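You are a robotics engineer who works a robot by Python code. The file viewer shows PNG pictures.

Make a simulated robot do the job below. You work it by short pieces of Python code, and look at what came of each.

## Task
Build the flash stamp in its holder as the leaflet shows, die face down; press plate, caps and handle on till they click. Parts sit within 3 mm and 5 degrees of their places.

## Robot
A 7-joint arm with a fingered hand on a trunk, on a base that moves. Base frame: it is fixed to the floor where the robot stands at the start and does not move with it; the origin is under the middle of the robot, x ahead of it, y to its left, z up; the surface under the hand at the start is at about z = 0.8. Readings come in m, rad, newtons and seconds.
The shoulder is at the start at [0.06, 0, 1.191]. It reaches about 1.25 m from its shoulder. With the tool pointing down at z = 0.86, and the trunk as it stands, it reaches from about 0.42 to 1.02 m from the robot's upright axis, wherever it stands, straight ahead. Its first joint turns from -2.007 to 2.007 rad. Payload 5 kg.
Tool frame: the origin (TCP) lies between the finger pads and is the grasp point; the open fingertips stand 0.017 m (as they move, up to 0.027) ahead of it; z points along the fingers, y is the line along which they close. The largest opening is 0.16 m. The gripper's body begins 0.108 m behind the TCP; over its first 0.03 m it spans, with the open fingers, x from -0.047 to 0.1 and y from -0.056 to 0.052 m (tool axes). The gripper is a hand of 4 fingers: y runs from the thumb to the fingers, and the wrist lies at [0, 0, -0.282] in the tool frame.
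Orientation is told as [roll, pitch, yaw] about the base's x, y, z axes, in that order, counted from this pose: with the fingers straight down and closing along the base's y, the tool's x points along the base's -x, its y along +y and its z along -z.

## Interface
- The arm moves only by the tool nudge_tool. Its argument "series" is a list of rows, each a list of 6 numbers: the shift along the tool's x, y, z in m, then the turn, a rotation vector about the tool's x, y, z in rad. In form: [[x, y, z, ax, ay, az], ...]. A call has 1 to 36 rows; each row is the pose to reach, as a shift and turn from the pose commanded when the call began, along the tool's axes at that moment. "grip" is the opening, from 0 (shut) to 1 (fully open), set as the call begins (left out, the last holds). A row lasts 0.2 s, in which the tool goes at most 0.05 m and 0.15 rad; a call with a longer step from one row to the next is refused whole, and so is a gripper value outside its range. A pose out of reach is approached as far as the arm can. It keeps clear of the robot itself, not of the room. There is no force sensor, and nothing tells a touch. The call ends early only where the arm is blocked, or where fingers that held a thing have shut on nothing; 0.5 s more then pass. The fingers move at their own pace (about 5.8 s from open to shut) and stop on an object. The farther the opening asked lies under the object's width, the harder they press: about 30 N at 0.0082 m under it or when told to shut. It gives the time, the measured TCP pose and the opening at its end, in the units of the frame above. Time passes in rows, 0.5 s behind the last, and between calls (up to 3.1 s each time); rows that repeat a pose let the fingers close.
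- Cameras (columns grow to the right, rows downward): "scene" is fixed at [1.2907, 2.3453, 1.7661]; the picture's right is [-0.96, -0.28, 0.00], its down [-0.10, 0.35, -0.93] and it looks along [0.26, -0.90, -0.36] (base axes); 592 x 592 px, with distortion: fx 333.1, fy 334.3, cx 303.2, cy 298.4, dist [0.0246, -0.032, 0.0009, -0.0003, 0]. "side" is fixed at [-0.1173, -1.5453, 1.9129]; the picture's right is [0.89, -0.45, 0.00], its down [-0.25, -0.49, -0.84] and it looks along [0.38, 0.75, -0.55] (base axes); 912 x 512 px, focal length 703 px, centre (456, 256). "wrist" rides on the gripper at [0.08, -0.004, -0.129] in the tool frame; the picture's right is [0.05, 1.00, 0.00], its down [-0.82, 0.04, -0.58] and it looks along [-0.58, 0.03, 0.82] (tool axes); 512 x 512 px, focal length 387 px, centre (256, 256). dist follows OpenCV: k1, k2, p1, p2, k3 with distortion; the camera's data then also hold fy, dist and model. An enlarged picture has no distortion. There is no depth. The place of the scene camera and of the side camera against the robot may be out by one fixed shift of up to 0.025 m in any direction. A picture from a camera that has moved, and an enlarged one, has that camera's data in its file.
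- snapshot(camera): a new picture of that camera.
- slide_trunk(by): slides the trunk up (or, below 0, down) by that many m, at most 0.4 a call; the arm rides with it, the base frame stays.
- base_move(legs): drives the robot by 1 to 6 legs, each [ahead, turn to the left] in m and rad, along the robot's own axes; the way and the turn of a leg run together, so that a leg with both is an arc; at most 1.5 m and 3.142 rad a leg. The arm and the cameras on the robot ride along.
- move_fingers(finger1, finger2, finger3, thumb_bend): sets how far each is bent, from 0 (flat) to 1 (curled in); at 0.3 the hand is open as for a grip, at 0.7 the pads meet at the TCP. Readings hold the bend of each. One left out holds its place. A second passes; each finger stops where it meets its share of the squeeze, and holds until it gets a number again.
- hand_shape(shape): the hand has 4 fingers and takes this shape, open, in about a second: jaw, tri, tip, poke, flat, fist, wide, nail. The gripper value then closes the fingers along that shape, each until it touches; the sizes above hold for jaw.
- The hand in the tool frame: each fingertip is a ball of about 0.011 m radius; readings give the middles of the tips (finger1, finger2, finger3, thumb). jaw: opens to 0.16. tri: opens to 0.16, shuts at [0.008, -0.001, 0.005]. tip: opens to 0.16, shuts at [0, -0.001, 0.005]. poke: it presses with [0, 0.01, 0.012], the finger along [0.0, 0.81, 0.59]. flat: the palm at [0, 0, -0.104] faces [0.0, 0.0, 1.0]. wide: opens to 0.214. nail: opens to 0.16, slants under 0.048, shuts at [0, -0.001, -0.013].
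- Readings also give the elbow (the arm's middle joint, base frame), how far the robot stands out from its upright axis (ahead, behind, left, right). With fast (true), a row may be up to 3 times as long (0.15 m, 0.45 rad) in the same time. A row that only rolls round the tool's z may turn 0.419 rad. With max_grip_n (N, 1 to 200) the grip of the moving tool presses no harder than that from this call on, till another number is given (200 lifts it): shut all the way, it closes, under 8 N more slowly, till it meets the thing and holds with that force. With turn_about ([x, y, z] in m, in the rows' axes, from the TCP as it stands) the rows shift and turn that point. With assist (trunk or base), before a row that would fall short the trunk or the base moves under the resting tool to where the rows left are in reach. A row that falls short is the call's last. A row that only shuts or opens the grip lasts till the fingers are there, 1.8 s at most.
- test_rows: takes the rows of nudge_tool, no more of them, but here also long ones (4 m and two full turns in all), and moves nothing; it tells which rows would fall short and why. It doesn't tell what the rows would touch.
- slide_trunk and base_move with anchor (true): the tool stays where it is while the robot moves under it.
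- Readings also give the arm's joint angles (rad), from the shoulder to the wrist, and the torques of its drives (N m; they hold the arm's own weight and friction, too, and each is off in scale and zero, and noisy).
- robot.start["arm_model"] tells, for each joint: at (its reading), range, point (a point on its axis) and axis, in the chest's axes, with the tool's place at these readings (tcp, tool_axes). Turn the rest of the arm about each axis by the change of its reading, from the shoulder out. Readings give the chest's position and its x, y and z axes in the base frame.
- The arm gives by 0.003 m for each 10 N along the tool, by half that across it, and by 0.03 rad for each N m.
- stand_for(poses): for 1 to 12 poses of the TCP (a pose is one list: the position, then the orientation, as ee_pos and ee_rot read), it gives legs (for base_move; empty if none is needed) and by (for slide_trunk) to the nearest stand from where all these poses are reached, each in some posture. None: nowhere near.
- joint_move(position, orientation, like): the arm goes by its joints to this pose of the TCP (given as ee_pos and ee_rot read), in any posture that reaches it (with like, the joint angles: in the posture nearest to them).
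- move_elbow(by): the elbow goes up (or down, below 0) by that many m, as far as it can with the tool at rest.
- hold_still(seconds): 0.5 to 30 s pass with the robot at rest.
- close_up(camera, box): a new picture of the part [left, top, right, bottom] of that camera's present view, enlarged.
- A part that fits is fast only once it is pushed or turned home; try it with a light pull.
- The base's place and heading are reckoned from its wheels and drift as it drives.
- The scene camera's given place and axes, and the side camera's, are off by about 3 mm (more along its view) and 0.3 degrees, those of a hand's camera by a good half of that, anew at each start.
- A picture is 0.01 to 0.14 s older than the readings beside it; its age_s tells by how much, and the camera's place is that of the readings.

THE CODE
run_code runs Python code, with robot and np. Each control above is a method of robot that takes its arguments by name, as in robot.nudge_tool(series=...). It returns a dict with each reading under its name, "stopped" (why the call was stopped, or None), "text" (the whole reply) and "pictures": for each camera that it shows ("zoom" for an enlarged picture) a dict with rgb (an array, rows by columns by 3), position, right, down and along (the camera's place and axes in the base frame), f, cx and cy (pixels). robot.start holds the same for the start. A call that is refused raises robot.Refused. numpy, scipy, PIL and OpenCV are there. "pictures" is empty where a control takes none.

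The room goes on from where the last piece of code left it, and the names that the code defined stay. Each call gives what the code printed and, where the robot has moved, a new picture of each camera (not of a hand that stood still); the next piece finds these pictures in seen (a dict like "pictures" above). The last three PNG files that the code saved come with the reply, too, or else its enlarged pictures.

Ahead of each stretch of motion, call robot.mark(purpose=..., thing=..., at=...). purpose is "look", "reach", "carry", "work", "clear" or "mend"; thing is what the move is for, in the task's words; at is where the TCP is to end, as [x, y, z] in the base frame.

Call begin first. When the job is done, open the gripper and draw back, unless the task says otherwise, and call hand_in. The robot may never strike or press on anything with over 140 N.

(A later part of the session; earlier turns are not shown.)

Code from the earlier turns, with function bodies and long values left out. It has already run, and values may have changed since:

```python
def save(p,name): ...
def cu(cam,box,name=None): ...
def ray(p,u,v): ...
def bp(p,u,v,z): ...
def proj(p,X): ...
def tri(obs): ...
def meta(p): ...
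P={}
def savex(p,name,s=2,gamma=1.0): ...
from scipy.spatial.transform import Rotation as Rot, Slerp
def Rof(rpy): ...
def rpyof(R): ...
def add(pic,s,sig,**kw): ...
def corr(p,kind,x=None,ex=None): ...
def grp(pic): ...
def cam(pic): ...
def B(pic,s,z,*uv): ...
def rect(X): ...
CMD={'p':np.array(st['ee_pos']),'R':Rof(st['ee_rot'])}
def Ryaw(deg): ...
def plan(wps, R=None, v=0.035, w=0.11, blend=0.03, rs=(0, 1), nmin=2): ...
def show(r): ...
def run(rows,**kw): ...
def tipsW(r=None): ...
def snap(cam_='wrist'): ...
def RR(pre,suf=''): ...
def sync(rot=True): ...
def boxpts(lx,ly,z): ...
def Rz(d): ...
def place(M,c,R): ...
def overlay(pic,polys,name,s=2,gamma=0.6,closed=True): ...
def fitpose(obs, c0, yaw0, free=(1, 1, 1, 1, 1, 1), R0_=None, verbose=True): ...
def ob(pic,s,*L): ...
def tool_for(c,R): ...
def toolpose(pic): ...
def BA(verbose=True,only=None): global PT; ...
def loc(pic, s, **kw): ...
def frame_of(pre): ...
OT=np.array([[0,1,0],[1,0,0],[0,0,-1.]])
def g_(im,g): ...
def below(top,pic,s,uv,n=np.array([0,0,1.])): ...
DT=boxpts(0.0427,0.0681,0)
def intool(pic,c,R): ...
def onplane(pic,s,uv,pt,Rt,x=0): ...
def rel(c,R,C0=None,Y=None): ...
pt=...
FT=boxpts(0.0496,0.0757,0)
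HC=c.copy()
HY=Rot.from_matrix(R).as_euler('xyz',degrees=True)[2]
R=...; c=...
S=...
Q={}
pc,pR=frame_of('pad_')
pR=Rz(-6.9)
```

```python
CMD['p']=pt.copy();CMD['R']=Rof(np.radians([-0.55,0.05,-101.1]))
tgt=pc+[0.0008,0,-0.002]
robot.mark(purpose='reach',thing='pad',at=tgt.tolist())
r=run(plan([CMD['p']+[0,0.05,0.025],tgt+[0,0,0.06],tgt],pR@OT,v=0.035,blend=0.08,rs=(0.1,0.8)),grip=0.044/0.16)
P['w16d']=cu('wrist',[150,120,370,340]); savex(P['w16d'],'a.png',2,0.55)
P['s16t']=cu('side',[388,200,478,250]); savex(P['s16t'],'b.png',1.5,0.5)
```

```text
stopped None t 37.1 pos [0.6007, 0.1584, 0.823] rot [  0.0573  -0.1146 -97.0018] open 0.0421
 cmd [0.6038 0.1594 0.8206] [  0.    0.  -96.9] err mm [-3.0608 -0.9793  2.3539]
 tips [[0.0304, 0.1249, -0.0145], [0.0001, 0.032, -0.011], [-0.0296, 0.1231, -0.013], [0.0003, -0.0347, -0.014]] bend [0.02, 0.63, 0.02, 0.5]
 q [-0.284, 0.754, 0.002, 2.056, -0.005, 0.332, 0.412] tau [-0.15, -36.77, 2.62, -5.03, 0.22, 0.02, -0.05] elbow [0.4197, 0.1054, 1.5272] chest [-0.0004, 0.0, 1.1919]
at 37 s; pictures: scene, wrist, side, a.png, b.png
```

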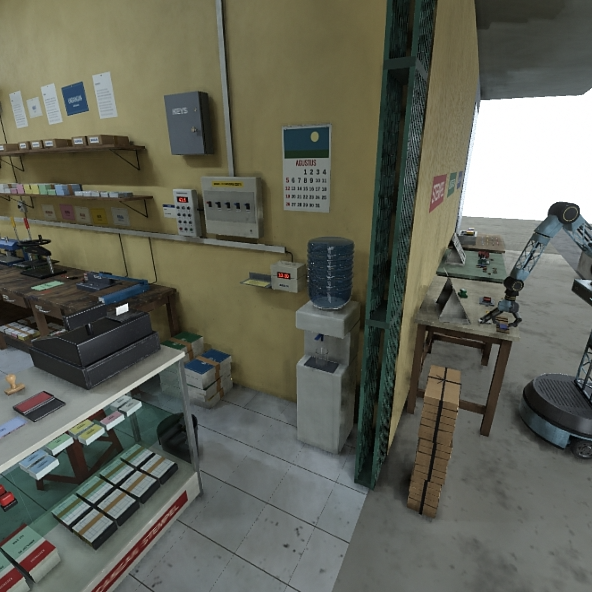

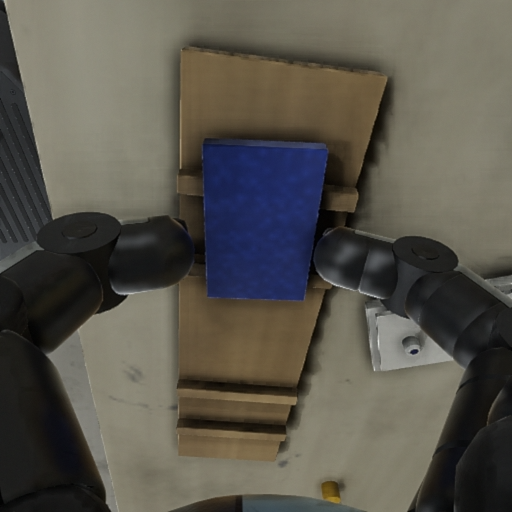

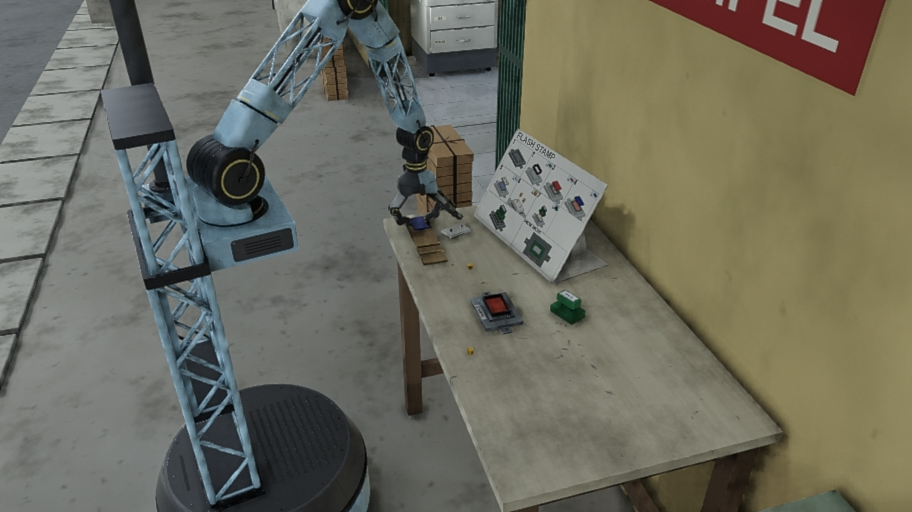

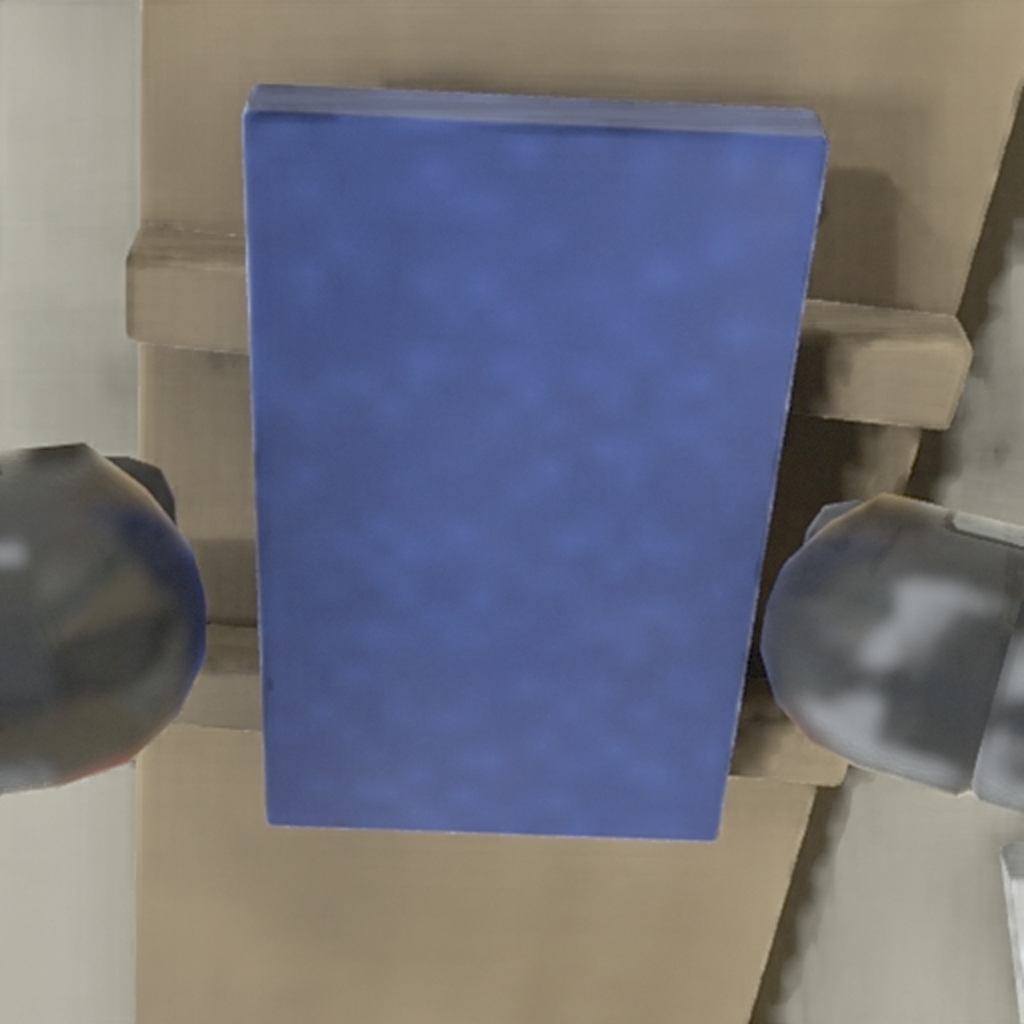

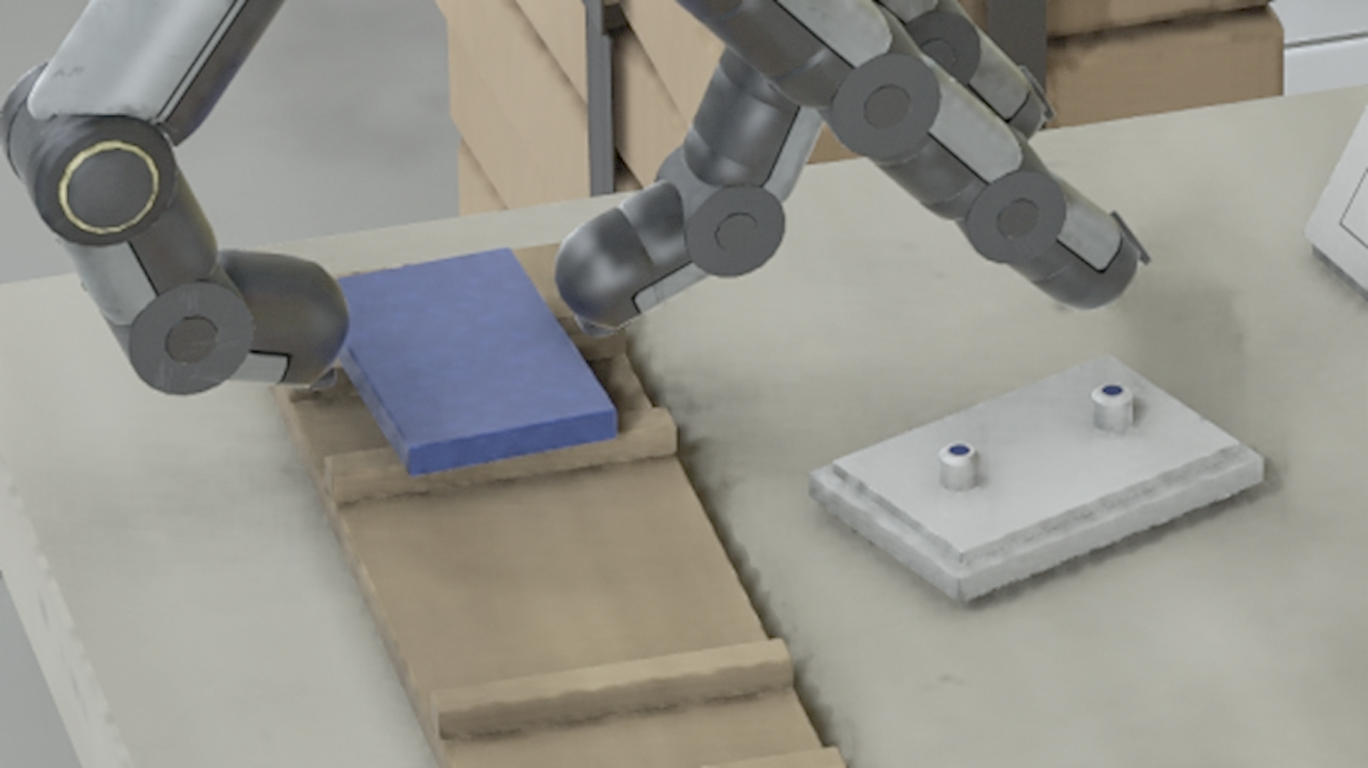

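```python
pt,Rt=loc('w16d',2,pad_nr=(243,111),pad_fr=(828,138),pad_fl=(719,840),pad_nl=(267,825))
AT=boxpts(0.0427,0.0685,0)
c,R=fitpose(ob('w16d',2,(AT[3],(243,111)),(AT[2],(828,138)),(AT[1],(719,840)),(AT[0],(267,825))),pc,-7);h=intool('w16d',c,R)
d=h[0]-np.array([0,-0.001,-0.0039]);print(d)
assert np.abs(d).max()<0.007
CMD['p']=pt.copy()
r=run([np.r_[d*[0.8,0.8,0.5],0,0,0],np.r_[d,0,0,0]])
r=run([[0]*6],grip=0.029/0.16,max_grip_n=6)
P['w17d']=cu('wrist',[150,120,370,340]); savex(P['w17d'],'a.png',2,0.55)
P['s17t']=cu('side',[388,200,478,250]); savex(P['s17t'],'b.png',1.5,0.5)
P['c17n']=cu('scene',[492,310,520,330]); savex(P['c17n']['rgb'][230:480,130:430],'c.png',4,0.5)
```

```text
w16d ex [ 0.001   0.     -0.0003 -0.0012  0.0001 -0.0001] res [ 1.1  0.6 -0.4 -1.4 -0.8  0.6 -0.   0.3]
 tool [0.6012 0.1591 0.823 ] [ -0.076   -0.1865 -96.9245]
fit c [0.603  0.1594 0.8226] rpy [-0.264   0.109  -6.6251] res [-0.1  0.1  0.2 -0.2 -0.4  0.2  0.3 -0.1]
 in tool mm [0.5261 1.7299 0.35  ] tilt [-0.0779  0.0321  0.2998]
[0.0005 0.0027 0.0042]
stopped None t 37.9 pos [0.6041, 0.1595, 0.8174] rot [  0.0573  -0.0573 -97.0018] open 0.0421
 cmd [0.604  0.1593 0.8187] [  0.    0.  -96.9] err mm [ 0.1165  0.1998 -1.3042]
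 tips [[0.0304, 0.1249, -0.0145], [0.0001, 0.032, -0.011], [-0.0296, 0.1231, -0.013], [0.0003, -0.0347, -0.014]] bend [0.02, 0.63, 0.02, 0.5]
 q [-0.284, 0.764, 0.002, 2.047, -0.005, 0.33, 0.41] tau [-0.06, -36.66, 2.26, -5.05, 0.18, 0.13, -0.01] elbow [0.4239, 0.1037, 1.521] chest [-0.0002, 0.0001, 1.1919]
stopped None t 39.0 pos [0.6038, 0.1594, 0.8174] rot [  0.0573  -0.0573 -97.0018] open 0.0349
 cmd [0.604  0.1593 0.8187] [  0.    0.  -96.9] err mm [-0.1835  0.0998 -1.3042]
 tips [[0.0298, 0.1148, -0.0086], [-0.0006, 0.0271, -0.0117], [-0.03, 0.1095, -0.0032], [0.0, -0.0311, -0.0145]] bend [0.1, 0.67, 0.13, 0.51]
 q [-0.284, 0.764, 0.002, 2.047, -0.005, 0.33, 0.412] tau [-0.79, -37.36, 2.24, -5.14, 0.1, 0.2, -0.02] elbow [0.4216, 0.1064, 1.5237] chest [-0.0002, 0.0001, 1.1919]
at 39 s; pictures: scene, wrist, side, a.png, b.png, c.png
```

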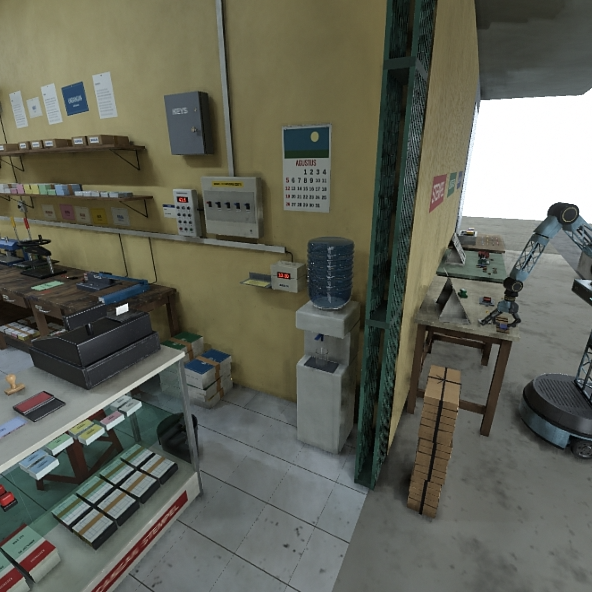

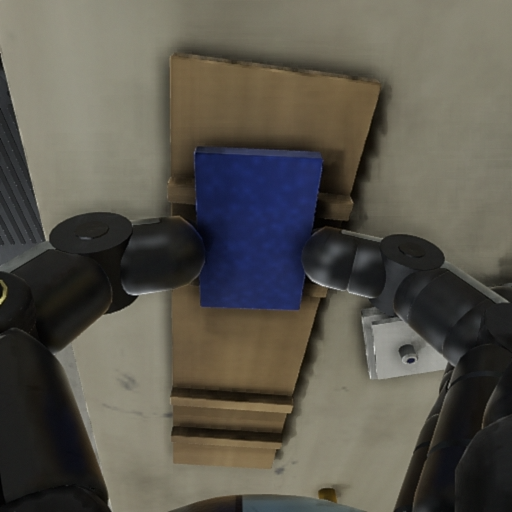

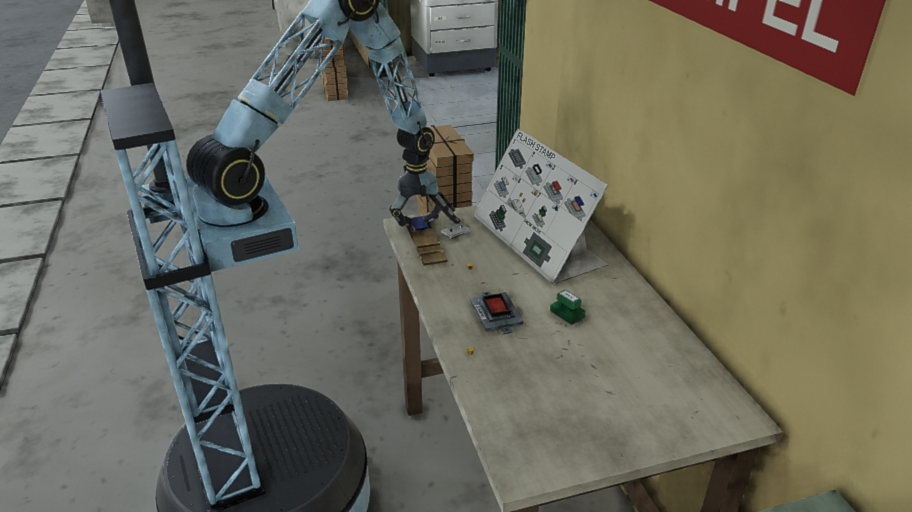

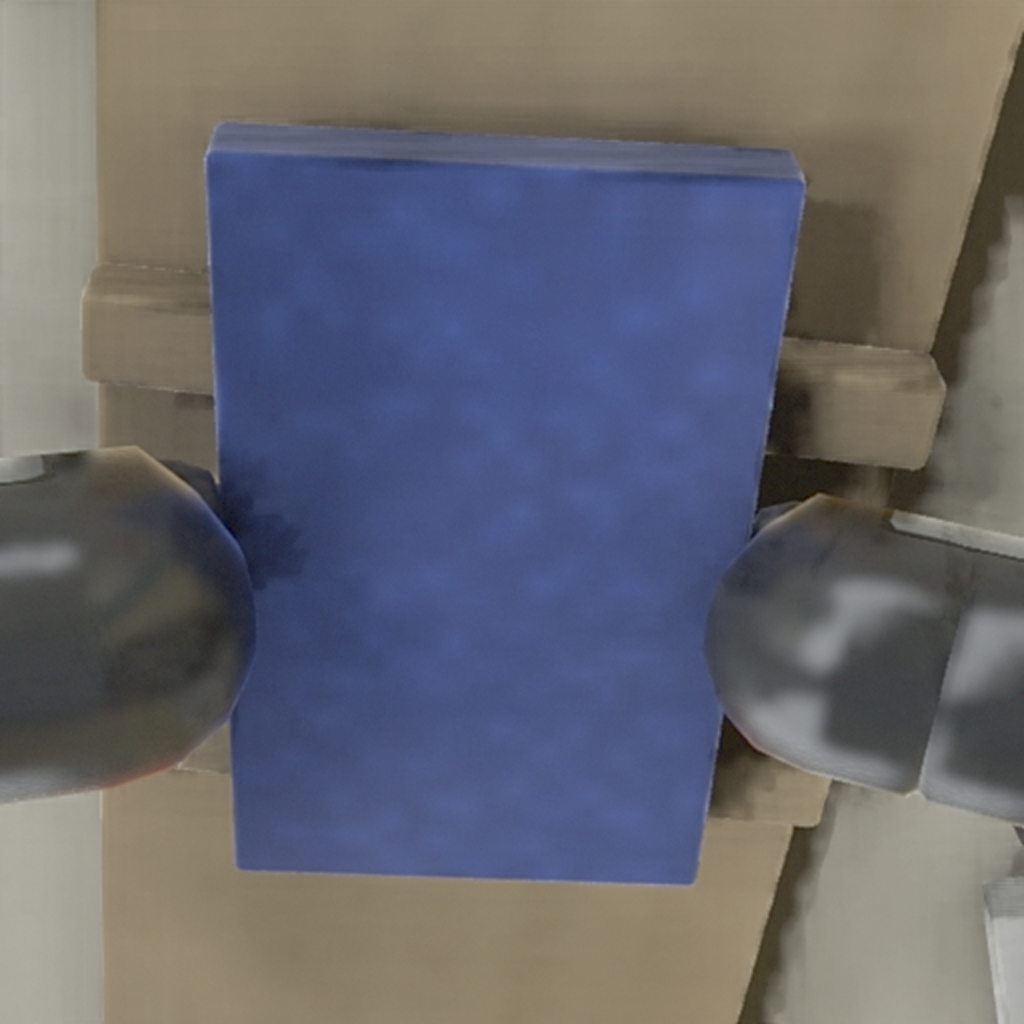

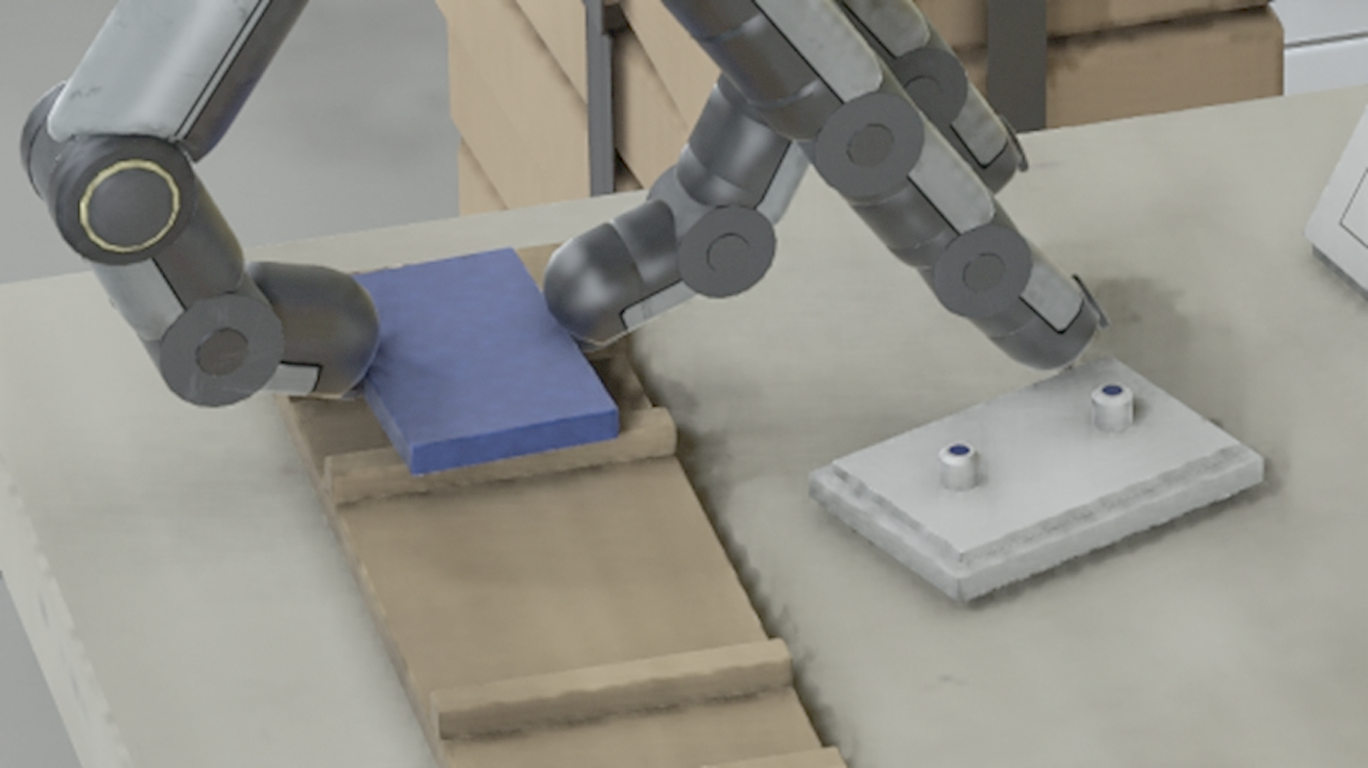

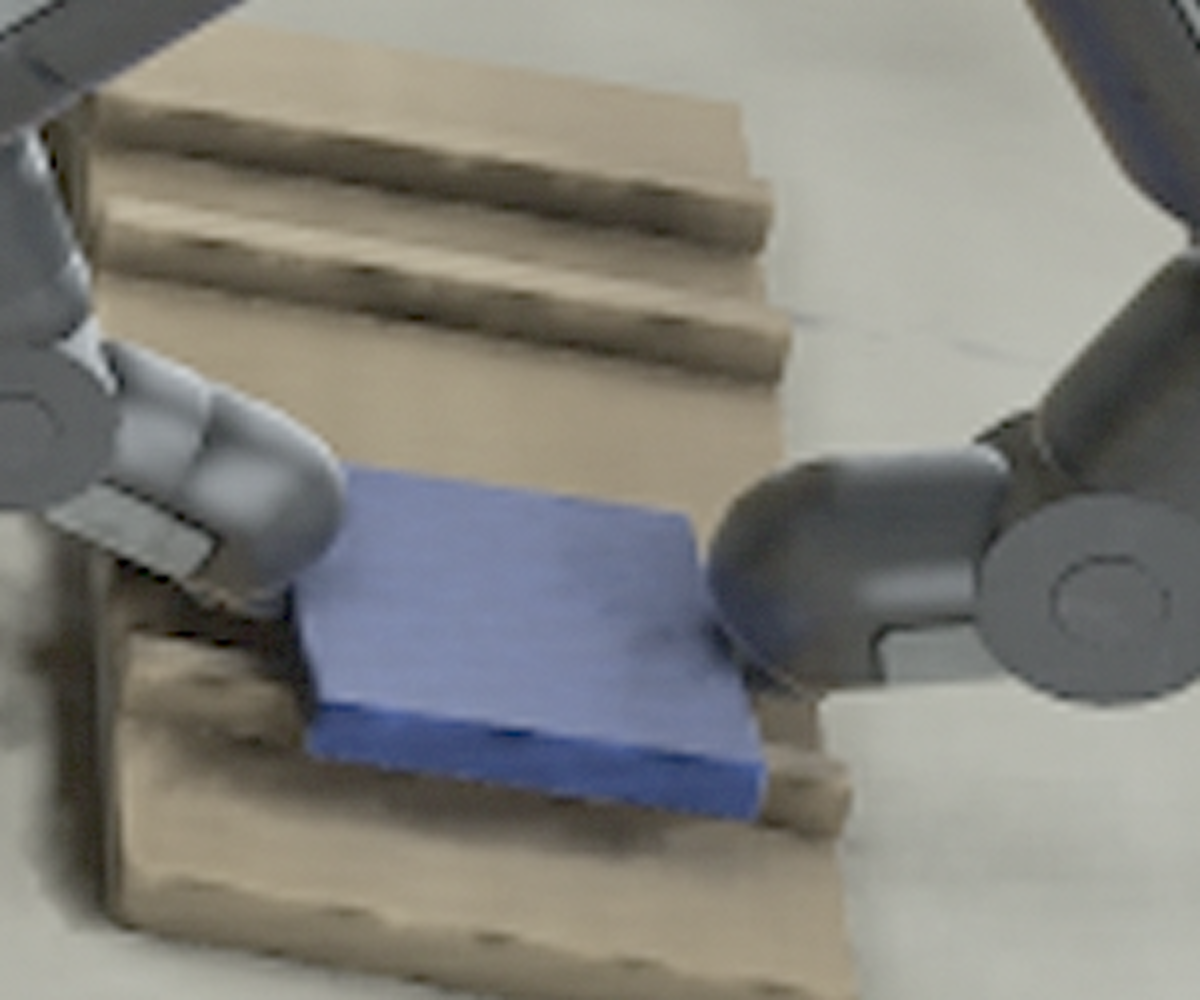

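```python
c,R=fitpose(ob('w17d',2,(AT[3],(205,152)),(AT[2],(806,180)),(AT[1],(696,885)),(AT[0],(236,870))),pc,-7);HELD=intool('w17d',c,R)
CMD['R']=Rof(np.radians([0,-0.1,-96.97]));CMD['p']=pc+[0.0005,0,0]-CMD['R']@HELD[0]
pp,RRt=tool_for(HC+[0,0,0.0064+0.0045],HY);print(pp,np.degrees(rpyof(RRt)))
robot.mark(purpose='carry',thing='pad',at=pp.tolist())
def blue(p): a=p['rgb'].astype(int);return (a[...,2]-a[...,0]>25)
r=run(plan([CMD['p']+[0,0,0.024]],v=0.008))
P['w18d']=cu('wrist',[150,120,370,340]);m0,m1=blue(P['w17d']),blue(P['w18d']);iou=(m0&m1).sum()/(m0|m1).sum();print('iou',iou)
if iou>0.95:
    r=run(plan([CMD['p']+[0,-0.02,0.035],pp+[0,0.005,0.04],pp],RRt,v=0.03,blend=0.06,rs=(0.1,0.8)))
    P['w19f']=cu('wrist',[120,75,400,355]); savex(P['w19f'],'a.png',2,0.5)
    P['s19t']=cu('side',[452,284,542,335]); savex(P['s19t'],'b.png',1.5,0.6)
```

```text
fit c [0.6028 0.1599 0.8234] rpy [-0.0249  0.3473 -6.7803] res [-0.   0.   0.1 -0.1 -0.2  0.   0.1 -0. ]
 in tool mm [-0.8146 -0.5343 -4.6083] tilt [0.0509 0.363  0.0522]
[ 0.6081 -0.3102  0.8383] [   0.3631   -0.0506 -100.7429]
stopped None t 40.7 pos [0.6045, 0.1593, 0.8416] rot [  0.0573  -0.0573 -97.0018] open 0.0346
 cmd [0.6041 0.1601 0.842 ] [  0.    -0.1  -96.97] err mm [ 0.4109 -0.815  -0.4363]
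 tips [[0.0297, 0.0945, 0.005], [-0.0006, 0.0271, -0.0117], [-0.0303, 0.1009, 0.0017], [0.0, -0.0311, -0.0145]] bend [0.27, 0.66, 0.22, 0.51]
 q [-0.283, 0.719, 0.002, 2.056, -0.005, 0.367, 0.408] tau [-0.3, -36.76, 2.55, -6.71, 0.12, 0.27, 0.0] elbow [0.4068, 0.1045, 1.5378] chest [-0.0001, 0.0002, 1.1919]
iou 0.9604054548304509
stopped None t 45.2 pos [0.6114, -0.3099, 0.8367] rot [   0.4011    0.0573 -100.4968] open 0.0346
 cmd [ 0.6081 -0.3102  0.8383] [   0.3631   -0.0506 -100.7429] err mm [ 3.3442  0.2611 -1.5944]
 tips [[0.0297, 0.0945, 0.005], [-0.0006, 0.0271, -0.0117], [-0.0299, 0.1, 0.0026], [0.0, -0.0311, -0.0145]] bend [0.27, 0.66, 0.23, 0.51]
 q [0.567, 0.792, 0.07, 1.885, -0.108, 0.461, -0.239] tau [-0.64, -40.58, 2.68, -6.84, 0.04, 0.17, -0.02] elbow [0.3862, -0.2043, 1.5103] chest [-0.0001, -0.0001, 1.1916]
at 45 s; pictures: scene, wrist, side, a.png, b.png
```

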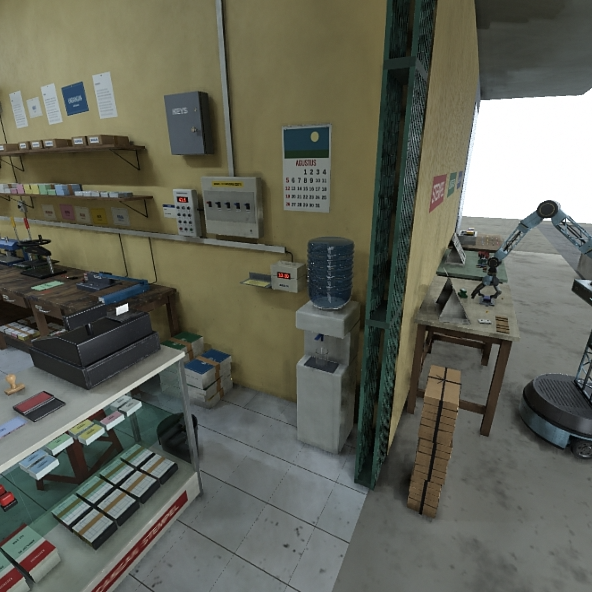

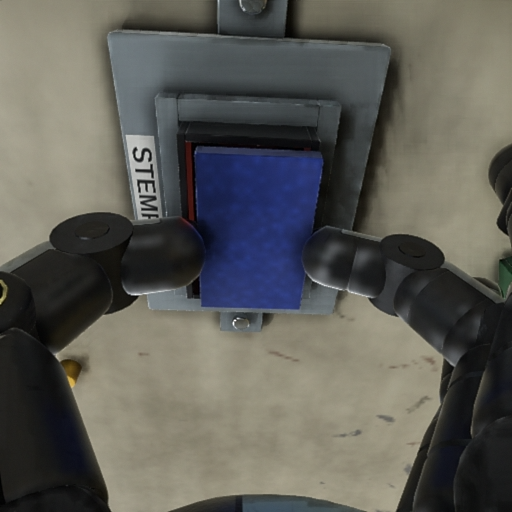

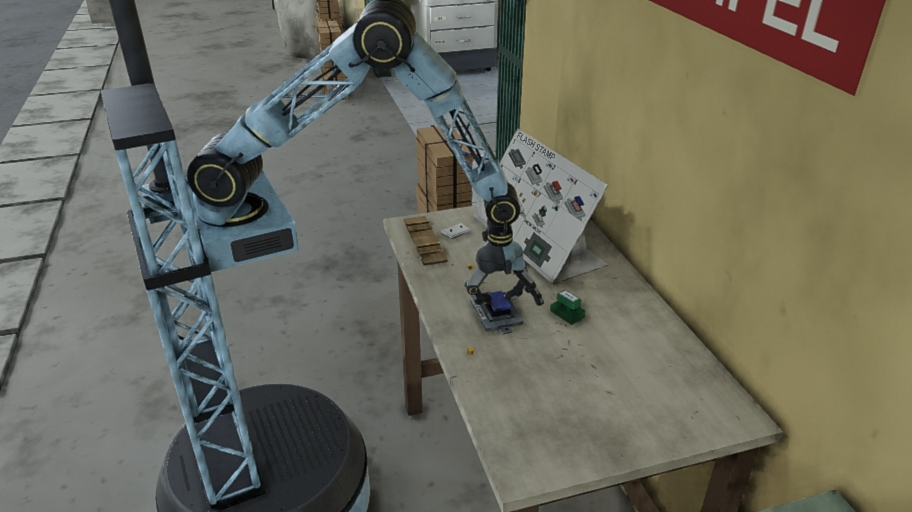

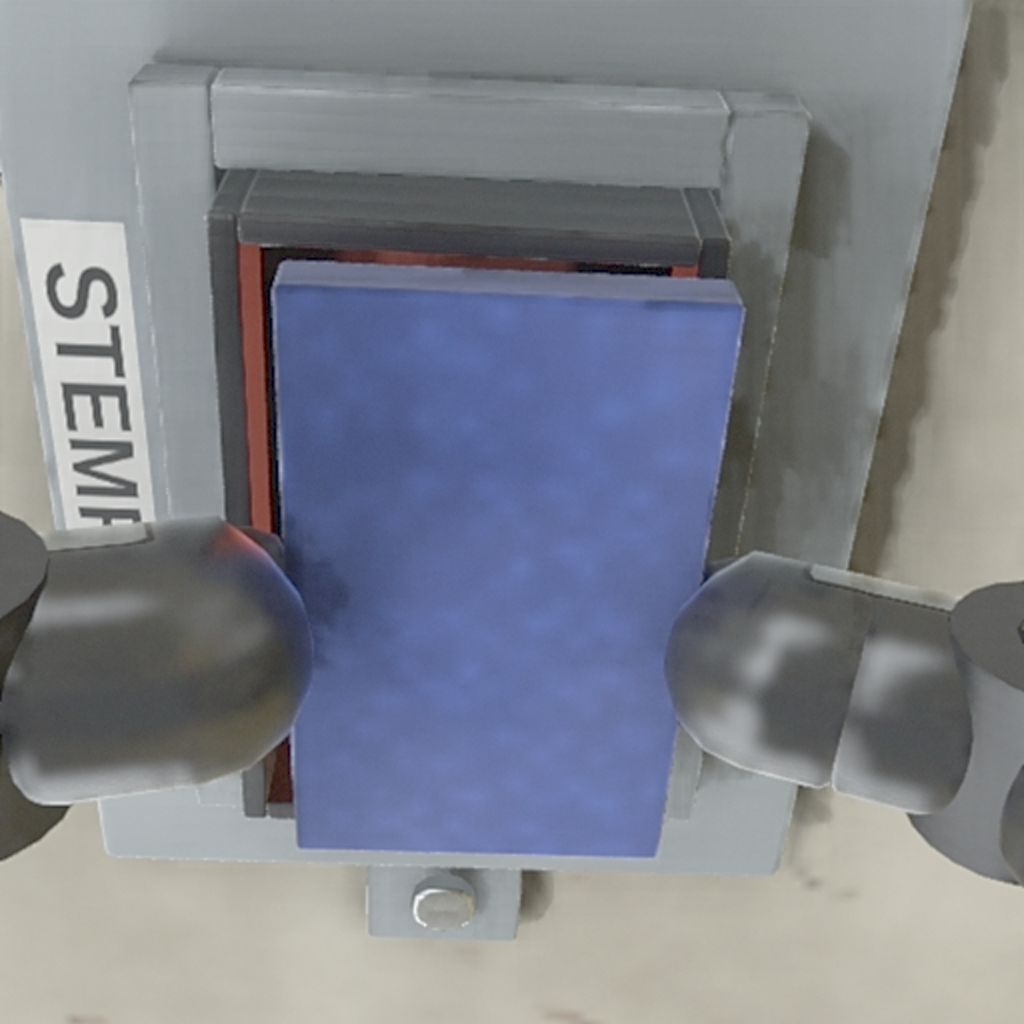

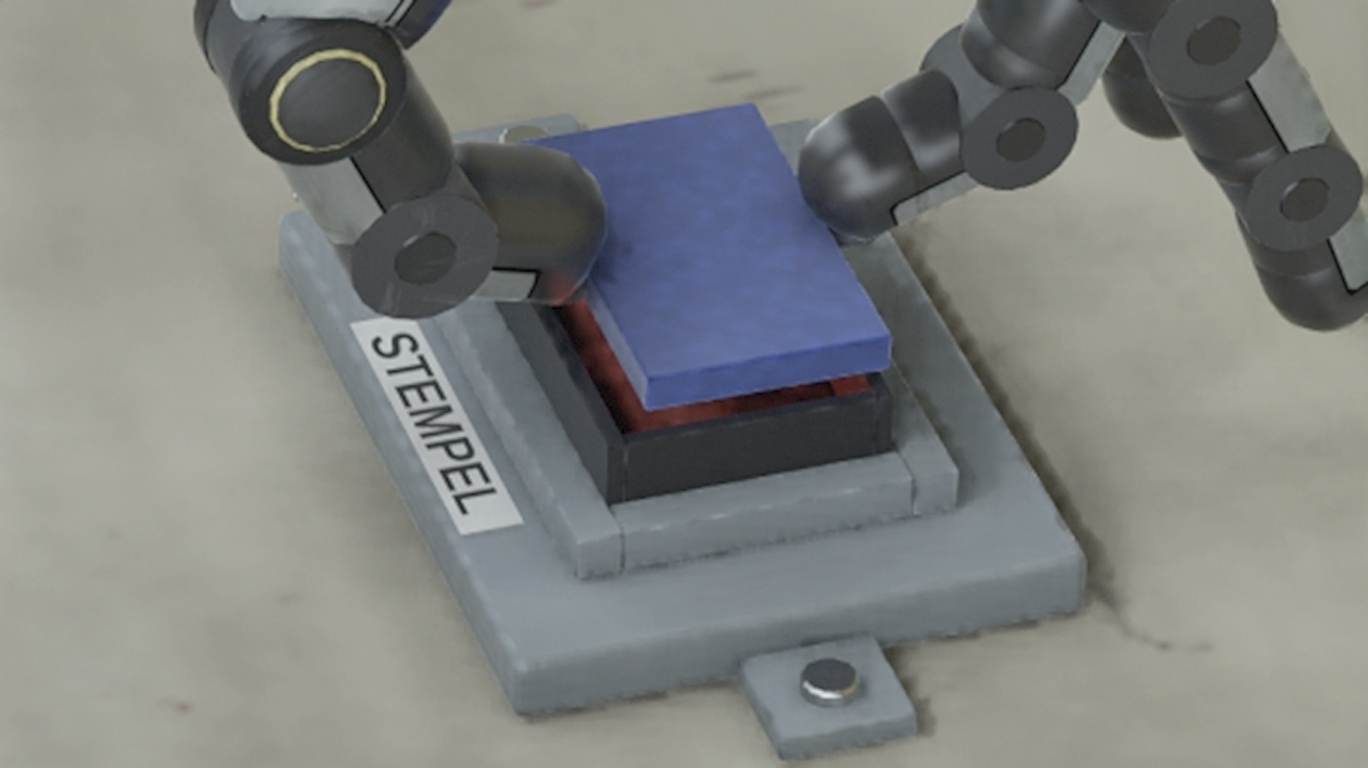

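```python
pt,Rt=loc('w19f',2,p_nr=(216,166),p_fr=(722,188),st3=(20,218),st4=(123,222),po_nl=(200,804),po_fl=(692,820),po_nr=(129,82),po_fr=(811,112),bolt1=(443,909))
c,R=fitpose(ob('w19f',2,(FT[3],(207,211)),(FT[2],(732,238)),(FT[0],(244,817))),HC,HY,(1,1,0,0,0,1));rel(c,R)
o1=ob('w19f',2,(AT[3],(271,283)),(AT[2],(744,305)),(AT[1],(656,858)),(AT[0],(297,848)))
o2=ob('s19t',1.5,(AT[2],(753,102)),(AT[1],(892,335)),(AT[0],(648,378)))
c,R=fitpose(o1,HC,HY);rel(c,R);c1=c
c,R=fitpose(o1+o2,HC,HY);rel(c,R);HELD=intool('w19f',c,R)
```

```text
w19f ex [-0.0011 -0.0002 -0.0001 -0.0005  0.0004 -0.0007] res [-0.1 -0.  -0.7  0.3  0.2 -0.4  0.4  0.  -0.8  0.2  0.7 -0.6 -0.2 -0.3
  0.1  0.5  0.4  0.3]
 tool [ 0.6119 -0.3102  0.8371] [   0.4552   -0.0736 -100.4593]
fit c [ 0.6074 -0.3108  0.832 ] rpy [  0.       0.     -10.7764] res [ 0.1 -0.3 -0.3  0.3  0.3 -0.2]
  rel mm [0.0157 0.0592 0.    ] deg [ 0.      0.     -0.0856]
fit c [ 0.6113 -0.3109  0.8416] rpy [  0.0744   0.1823 -10.4056] res [ 0.2  0.3 -0.1 -0.2  0.4  0.1 -0.5 -0.2]
  rel mm [3.8724 0.7203 9.6477] deg [0.0744 0.1823 0.2851]
fit c [ 0.6114 -0.311   0.8414] rpy [ -0.1455   0.3939 -10.4161] res [ 0.9  0.5 -0.  -0.3  0.6  0.1 -0.1  0.2 -0.8 -0.1 -0.7  0.  -0.4  0.3]
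  rel mm [3.9662 0.5873 9.4452] deg [-0.1455  0.3939  0.2746]
 in tool mm [-0.8643 -0.3728 -4.3269] tilt [-0.0716  0.849   0.0437]
at 45 s; pictures: none, as the robot has not moved
```

```python
CMD['p']=pt.copy()
robot.mark(purpose='carry',thing='pad',at=[0.608,-0.3102,0.8315])
d=np.array([-0.0007,-0.0036,0.0018,0,0,0.004])
r=run([d*[0.6,0.6,0.3,1,1,0.6],d])
P['w20f']=cu('wrist',[120,75,400,355]); savex(P['w20f'],'a.png',2,0.5)
P['s20n']=cu('side',[474,296,524,324]); savex(P['s20n'],'b.png',1.5,0.5)
```

```text
stopped None t 45.8 pos [0.6071, -0.3127, 0.8348] rot [   0.4011   -0.0573 -100.4968] open 0.0346
 cmd [ 0.6083 -0.3103  0.8353] [   0.3633   -0.0491 -100.9721] err mm [-1.1573 -2.4391 -0.4981]
 tips [[0.0297, 0.0945, 0.005], [-0.0006, 0.0271, -0.0117], [-0.0299, 0.1, 0.0026], [0.0, -0.0311, -0.0145]] bend [0.27, 0.66, 0.23, 0.51]
 q [0.572, 0.792, 0.068, 1.892, -0.108, 0.452, -0.244] tau [-0.2, -39.35, 3.86, -7.54, 0.15, 0.14, -0.1] elbow [0.3868, -0.2084, 1.5107] chest [-0.0002, -0.0002, 1.1915]
at 46 s; pictures: scene, wrist, side, a.png, b.png
```

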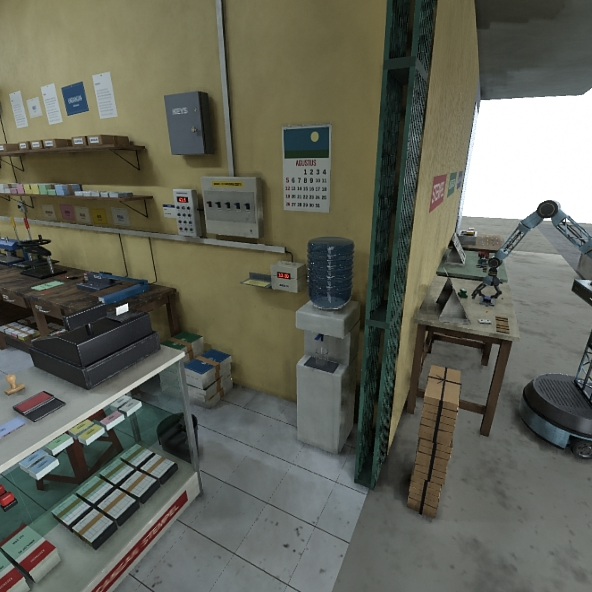

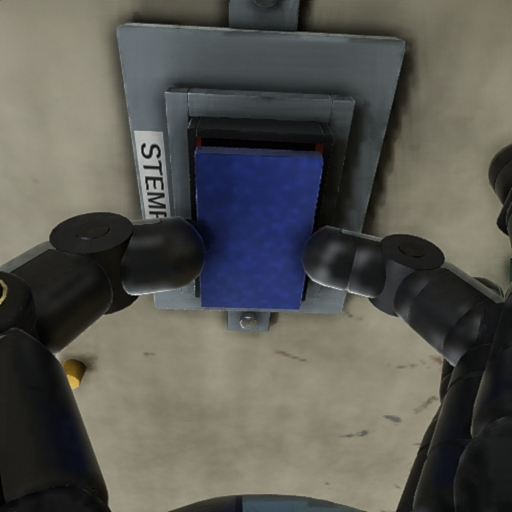

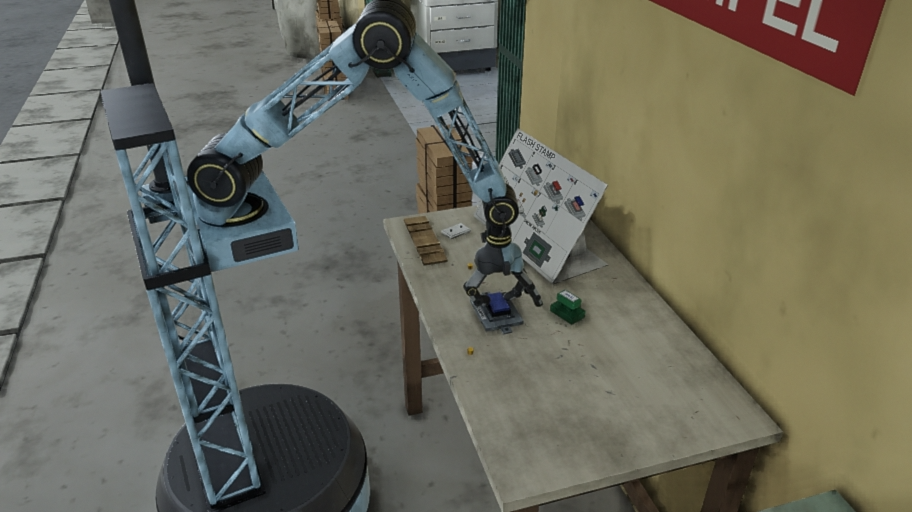

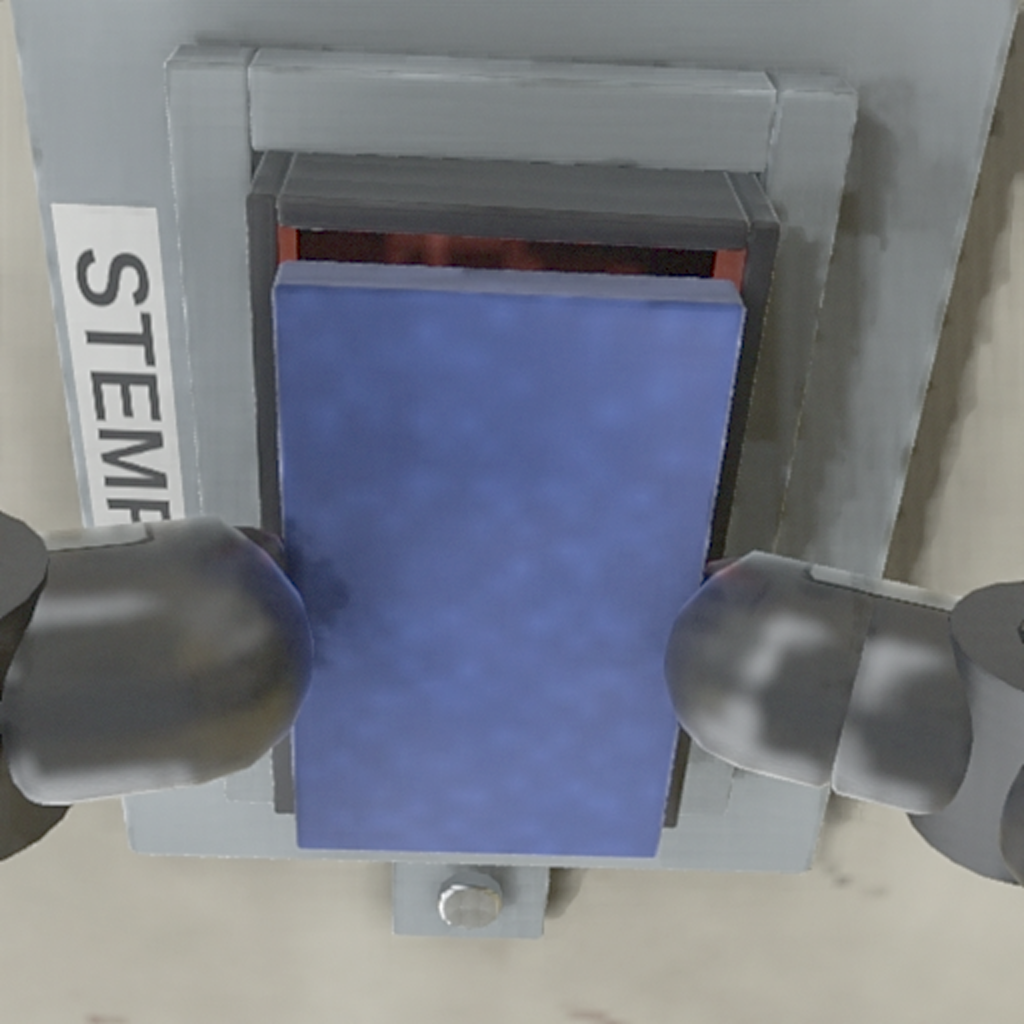

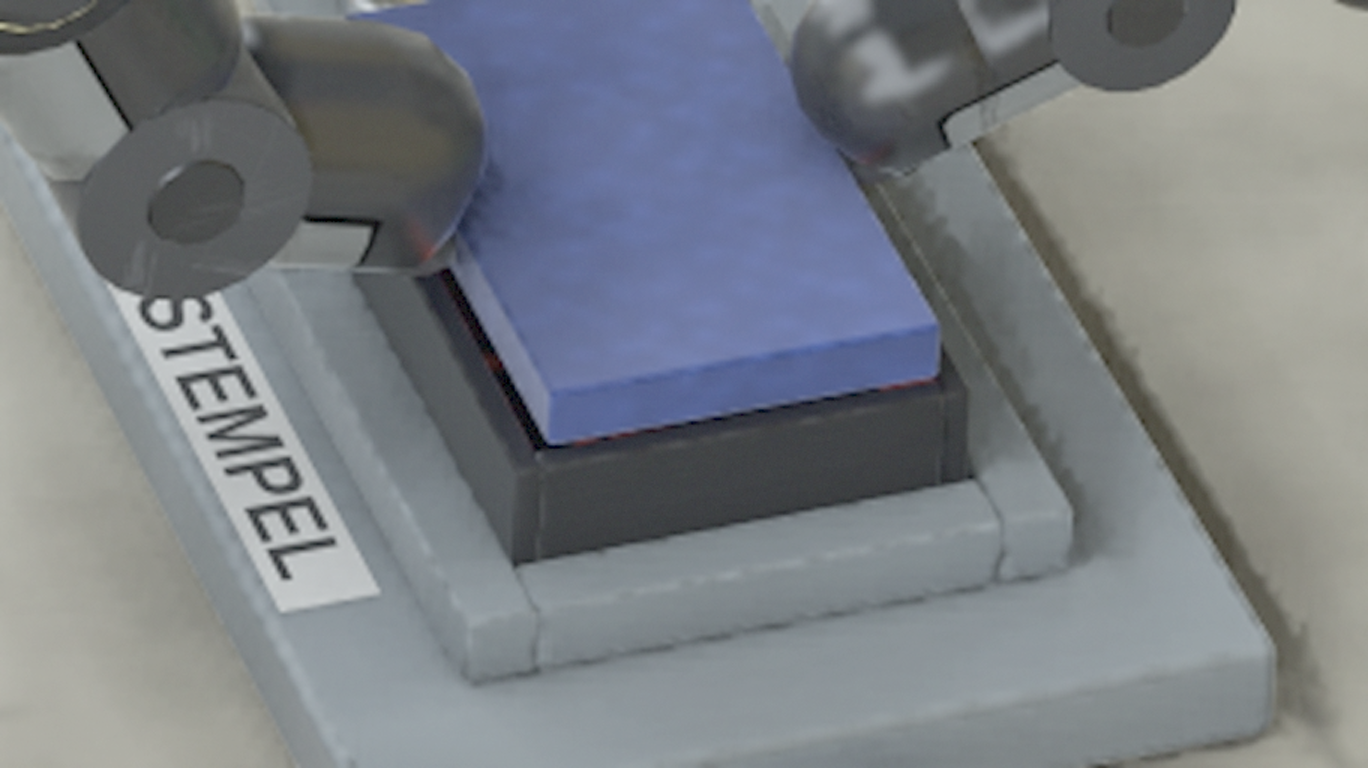

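```python
pt,Rt=loc('w20f',2,p_nr=(252,148),p_fr=(766,172),st3=(51,203),st4=(157,207),po_nl=(227,800),po_fl=(724,816),po_nr=(163,63),po_fr=(859,93),bolt1=(470,906))
o1=ob('w20f',2,(AT[3],(271,283)),(AT[2],(744,305)),(AT[1],(656,858)),(AT[0],(297,848)))
c,R=fitpose(o1,HC,HY);rel(c,R);e=Rz(HY).T@(c-HC)
dx=-0.8*e[1];dy=-0.5*e[0];print(dx,dy)
r=run([[dx,dy,0.0001,0,0,0],[dx,dy,0.0006,0,0,0],[dx,dy,0.002,0,0,0],[dx,dy,0.0032,0,0,0]])
P['w21f']=cu('wrist',[120,75,400,355]); savex(P['w21f'],'a.png',2,0.5)
P['s21n']=cu('side',[474,296,524,324]); savex(P['s21n'],'b.png',1.5,0.5)
P['c21t']=cu('scene',[462,275,512,325]); savex(P['c21t']['rgb'][170:370,170:420],'c.png',4,0.6)
```

```text
w20f ex [ 0.0005 -0.0011 -0.0001 -0.0008 -0.0001 -0.    ] res [-0.   0.5 -0.4 -0.1  0.  -0.3 -0.5  0.1 -0.8 -0.   1.2 -0.8  0.7 -0.4
 -0.1  0.7  0.   0.4]
 tool [ 0.6076 -0.3118  0.8356] [   0.4599   -0.1028 -100.4951]
fit c [ 0.607  -0.3124  0.8401] rpy [  0.0451   0.1776 -10.4415] res [ 0.2  0.3 -0.1 -0.2  0.4  0.1 -0.5 -0.2]
  rel mm [-0.0766 -1.5942  8.0969] deg [0.0451 0.1776 0.2492]
0.0012753283516668342 3.831448766023445e-05
stopped None t 46.9 pos [0.6084, -0.31, 0.8324] rot [   0.5157   -0.0573 -100.4968] open 0.0346
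 cmd [ 0.6086 -0.309   0.8321] [   0.3633   -0.0491 -100.9721] err mm [-0.1571 -0.9773  0.3027]
 tips [[0.0297, 0.0945, 0.005], [-0.0006, 0.0271, -0.0117], [-0.0299, 0.1, 0.0026], [0.0, -0.0311, -0.0145]] bend [0.27, 0.66, 0.23, 0.51]
 q [0.569, 0.798, 0.068, 1.89, -0.108, 0.449, -0.241] tau [-1.02, -39.3, 2.57, -6.68, 0.08, 0.09, 0.04] elbow [0.3888, -0.2047, 1.5105] chest [-0.0002, -0.0002, 1.1916]
at 47 s; pictures: scene, wrist, side, a.png, b.png, c.png
```

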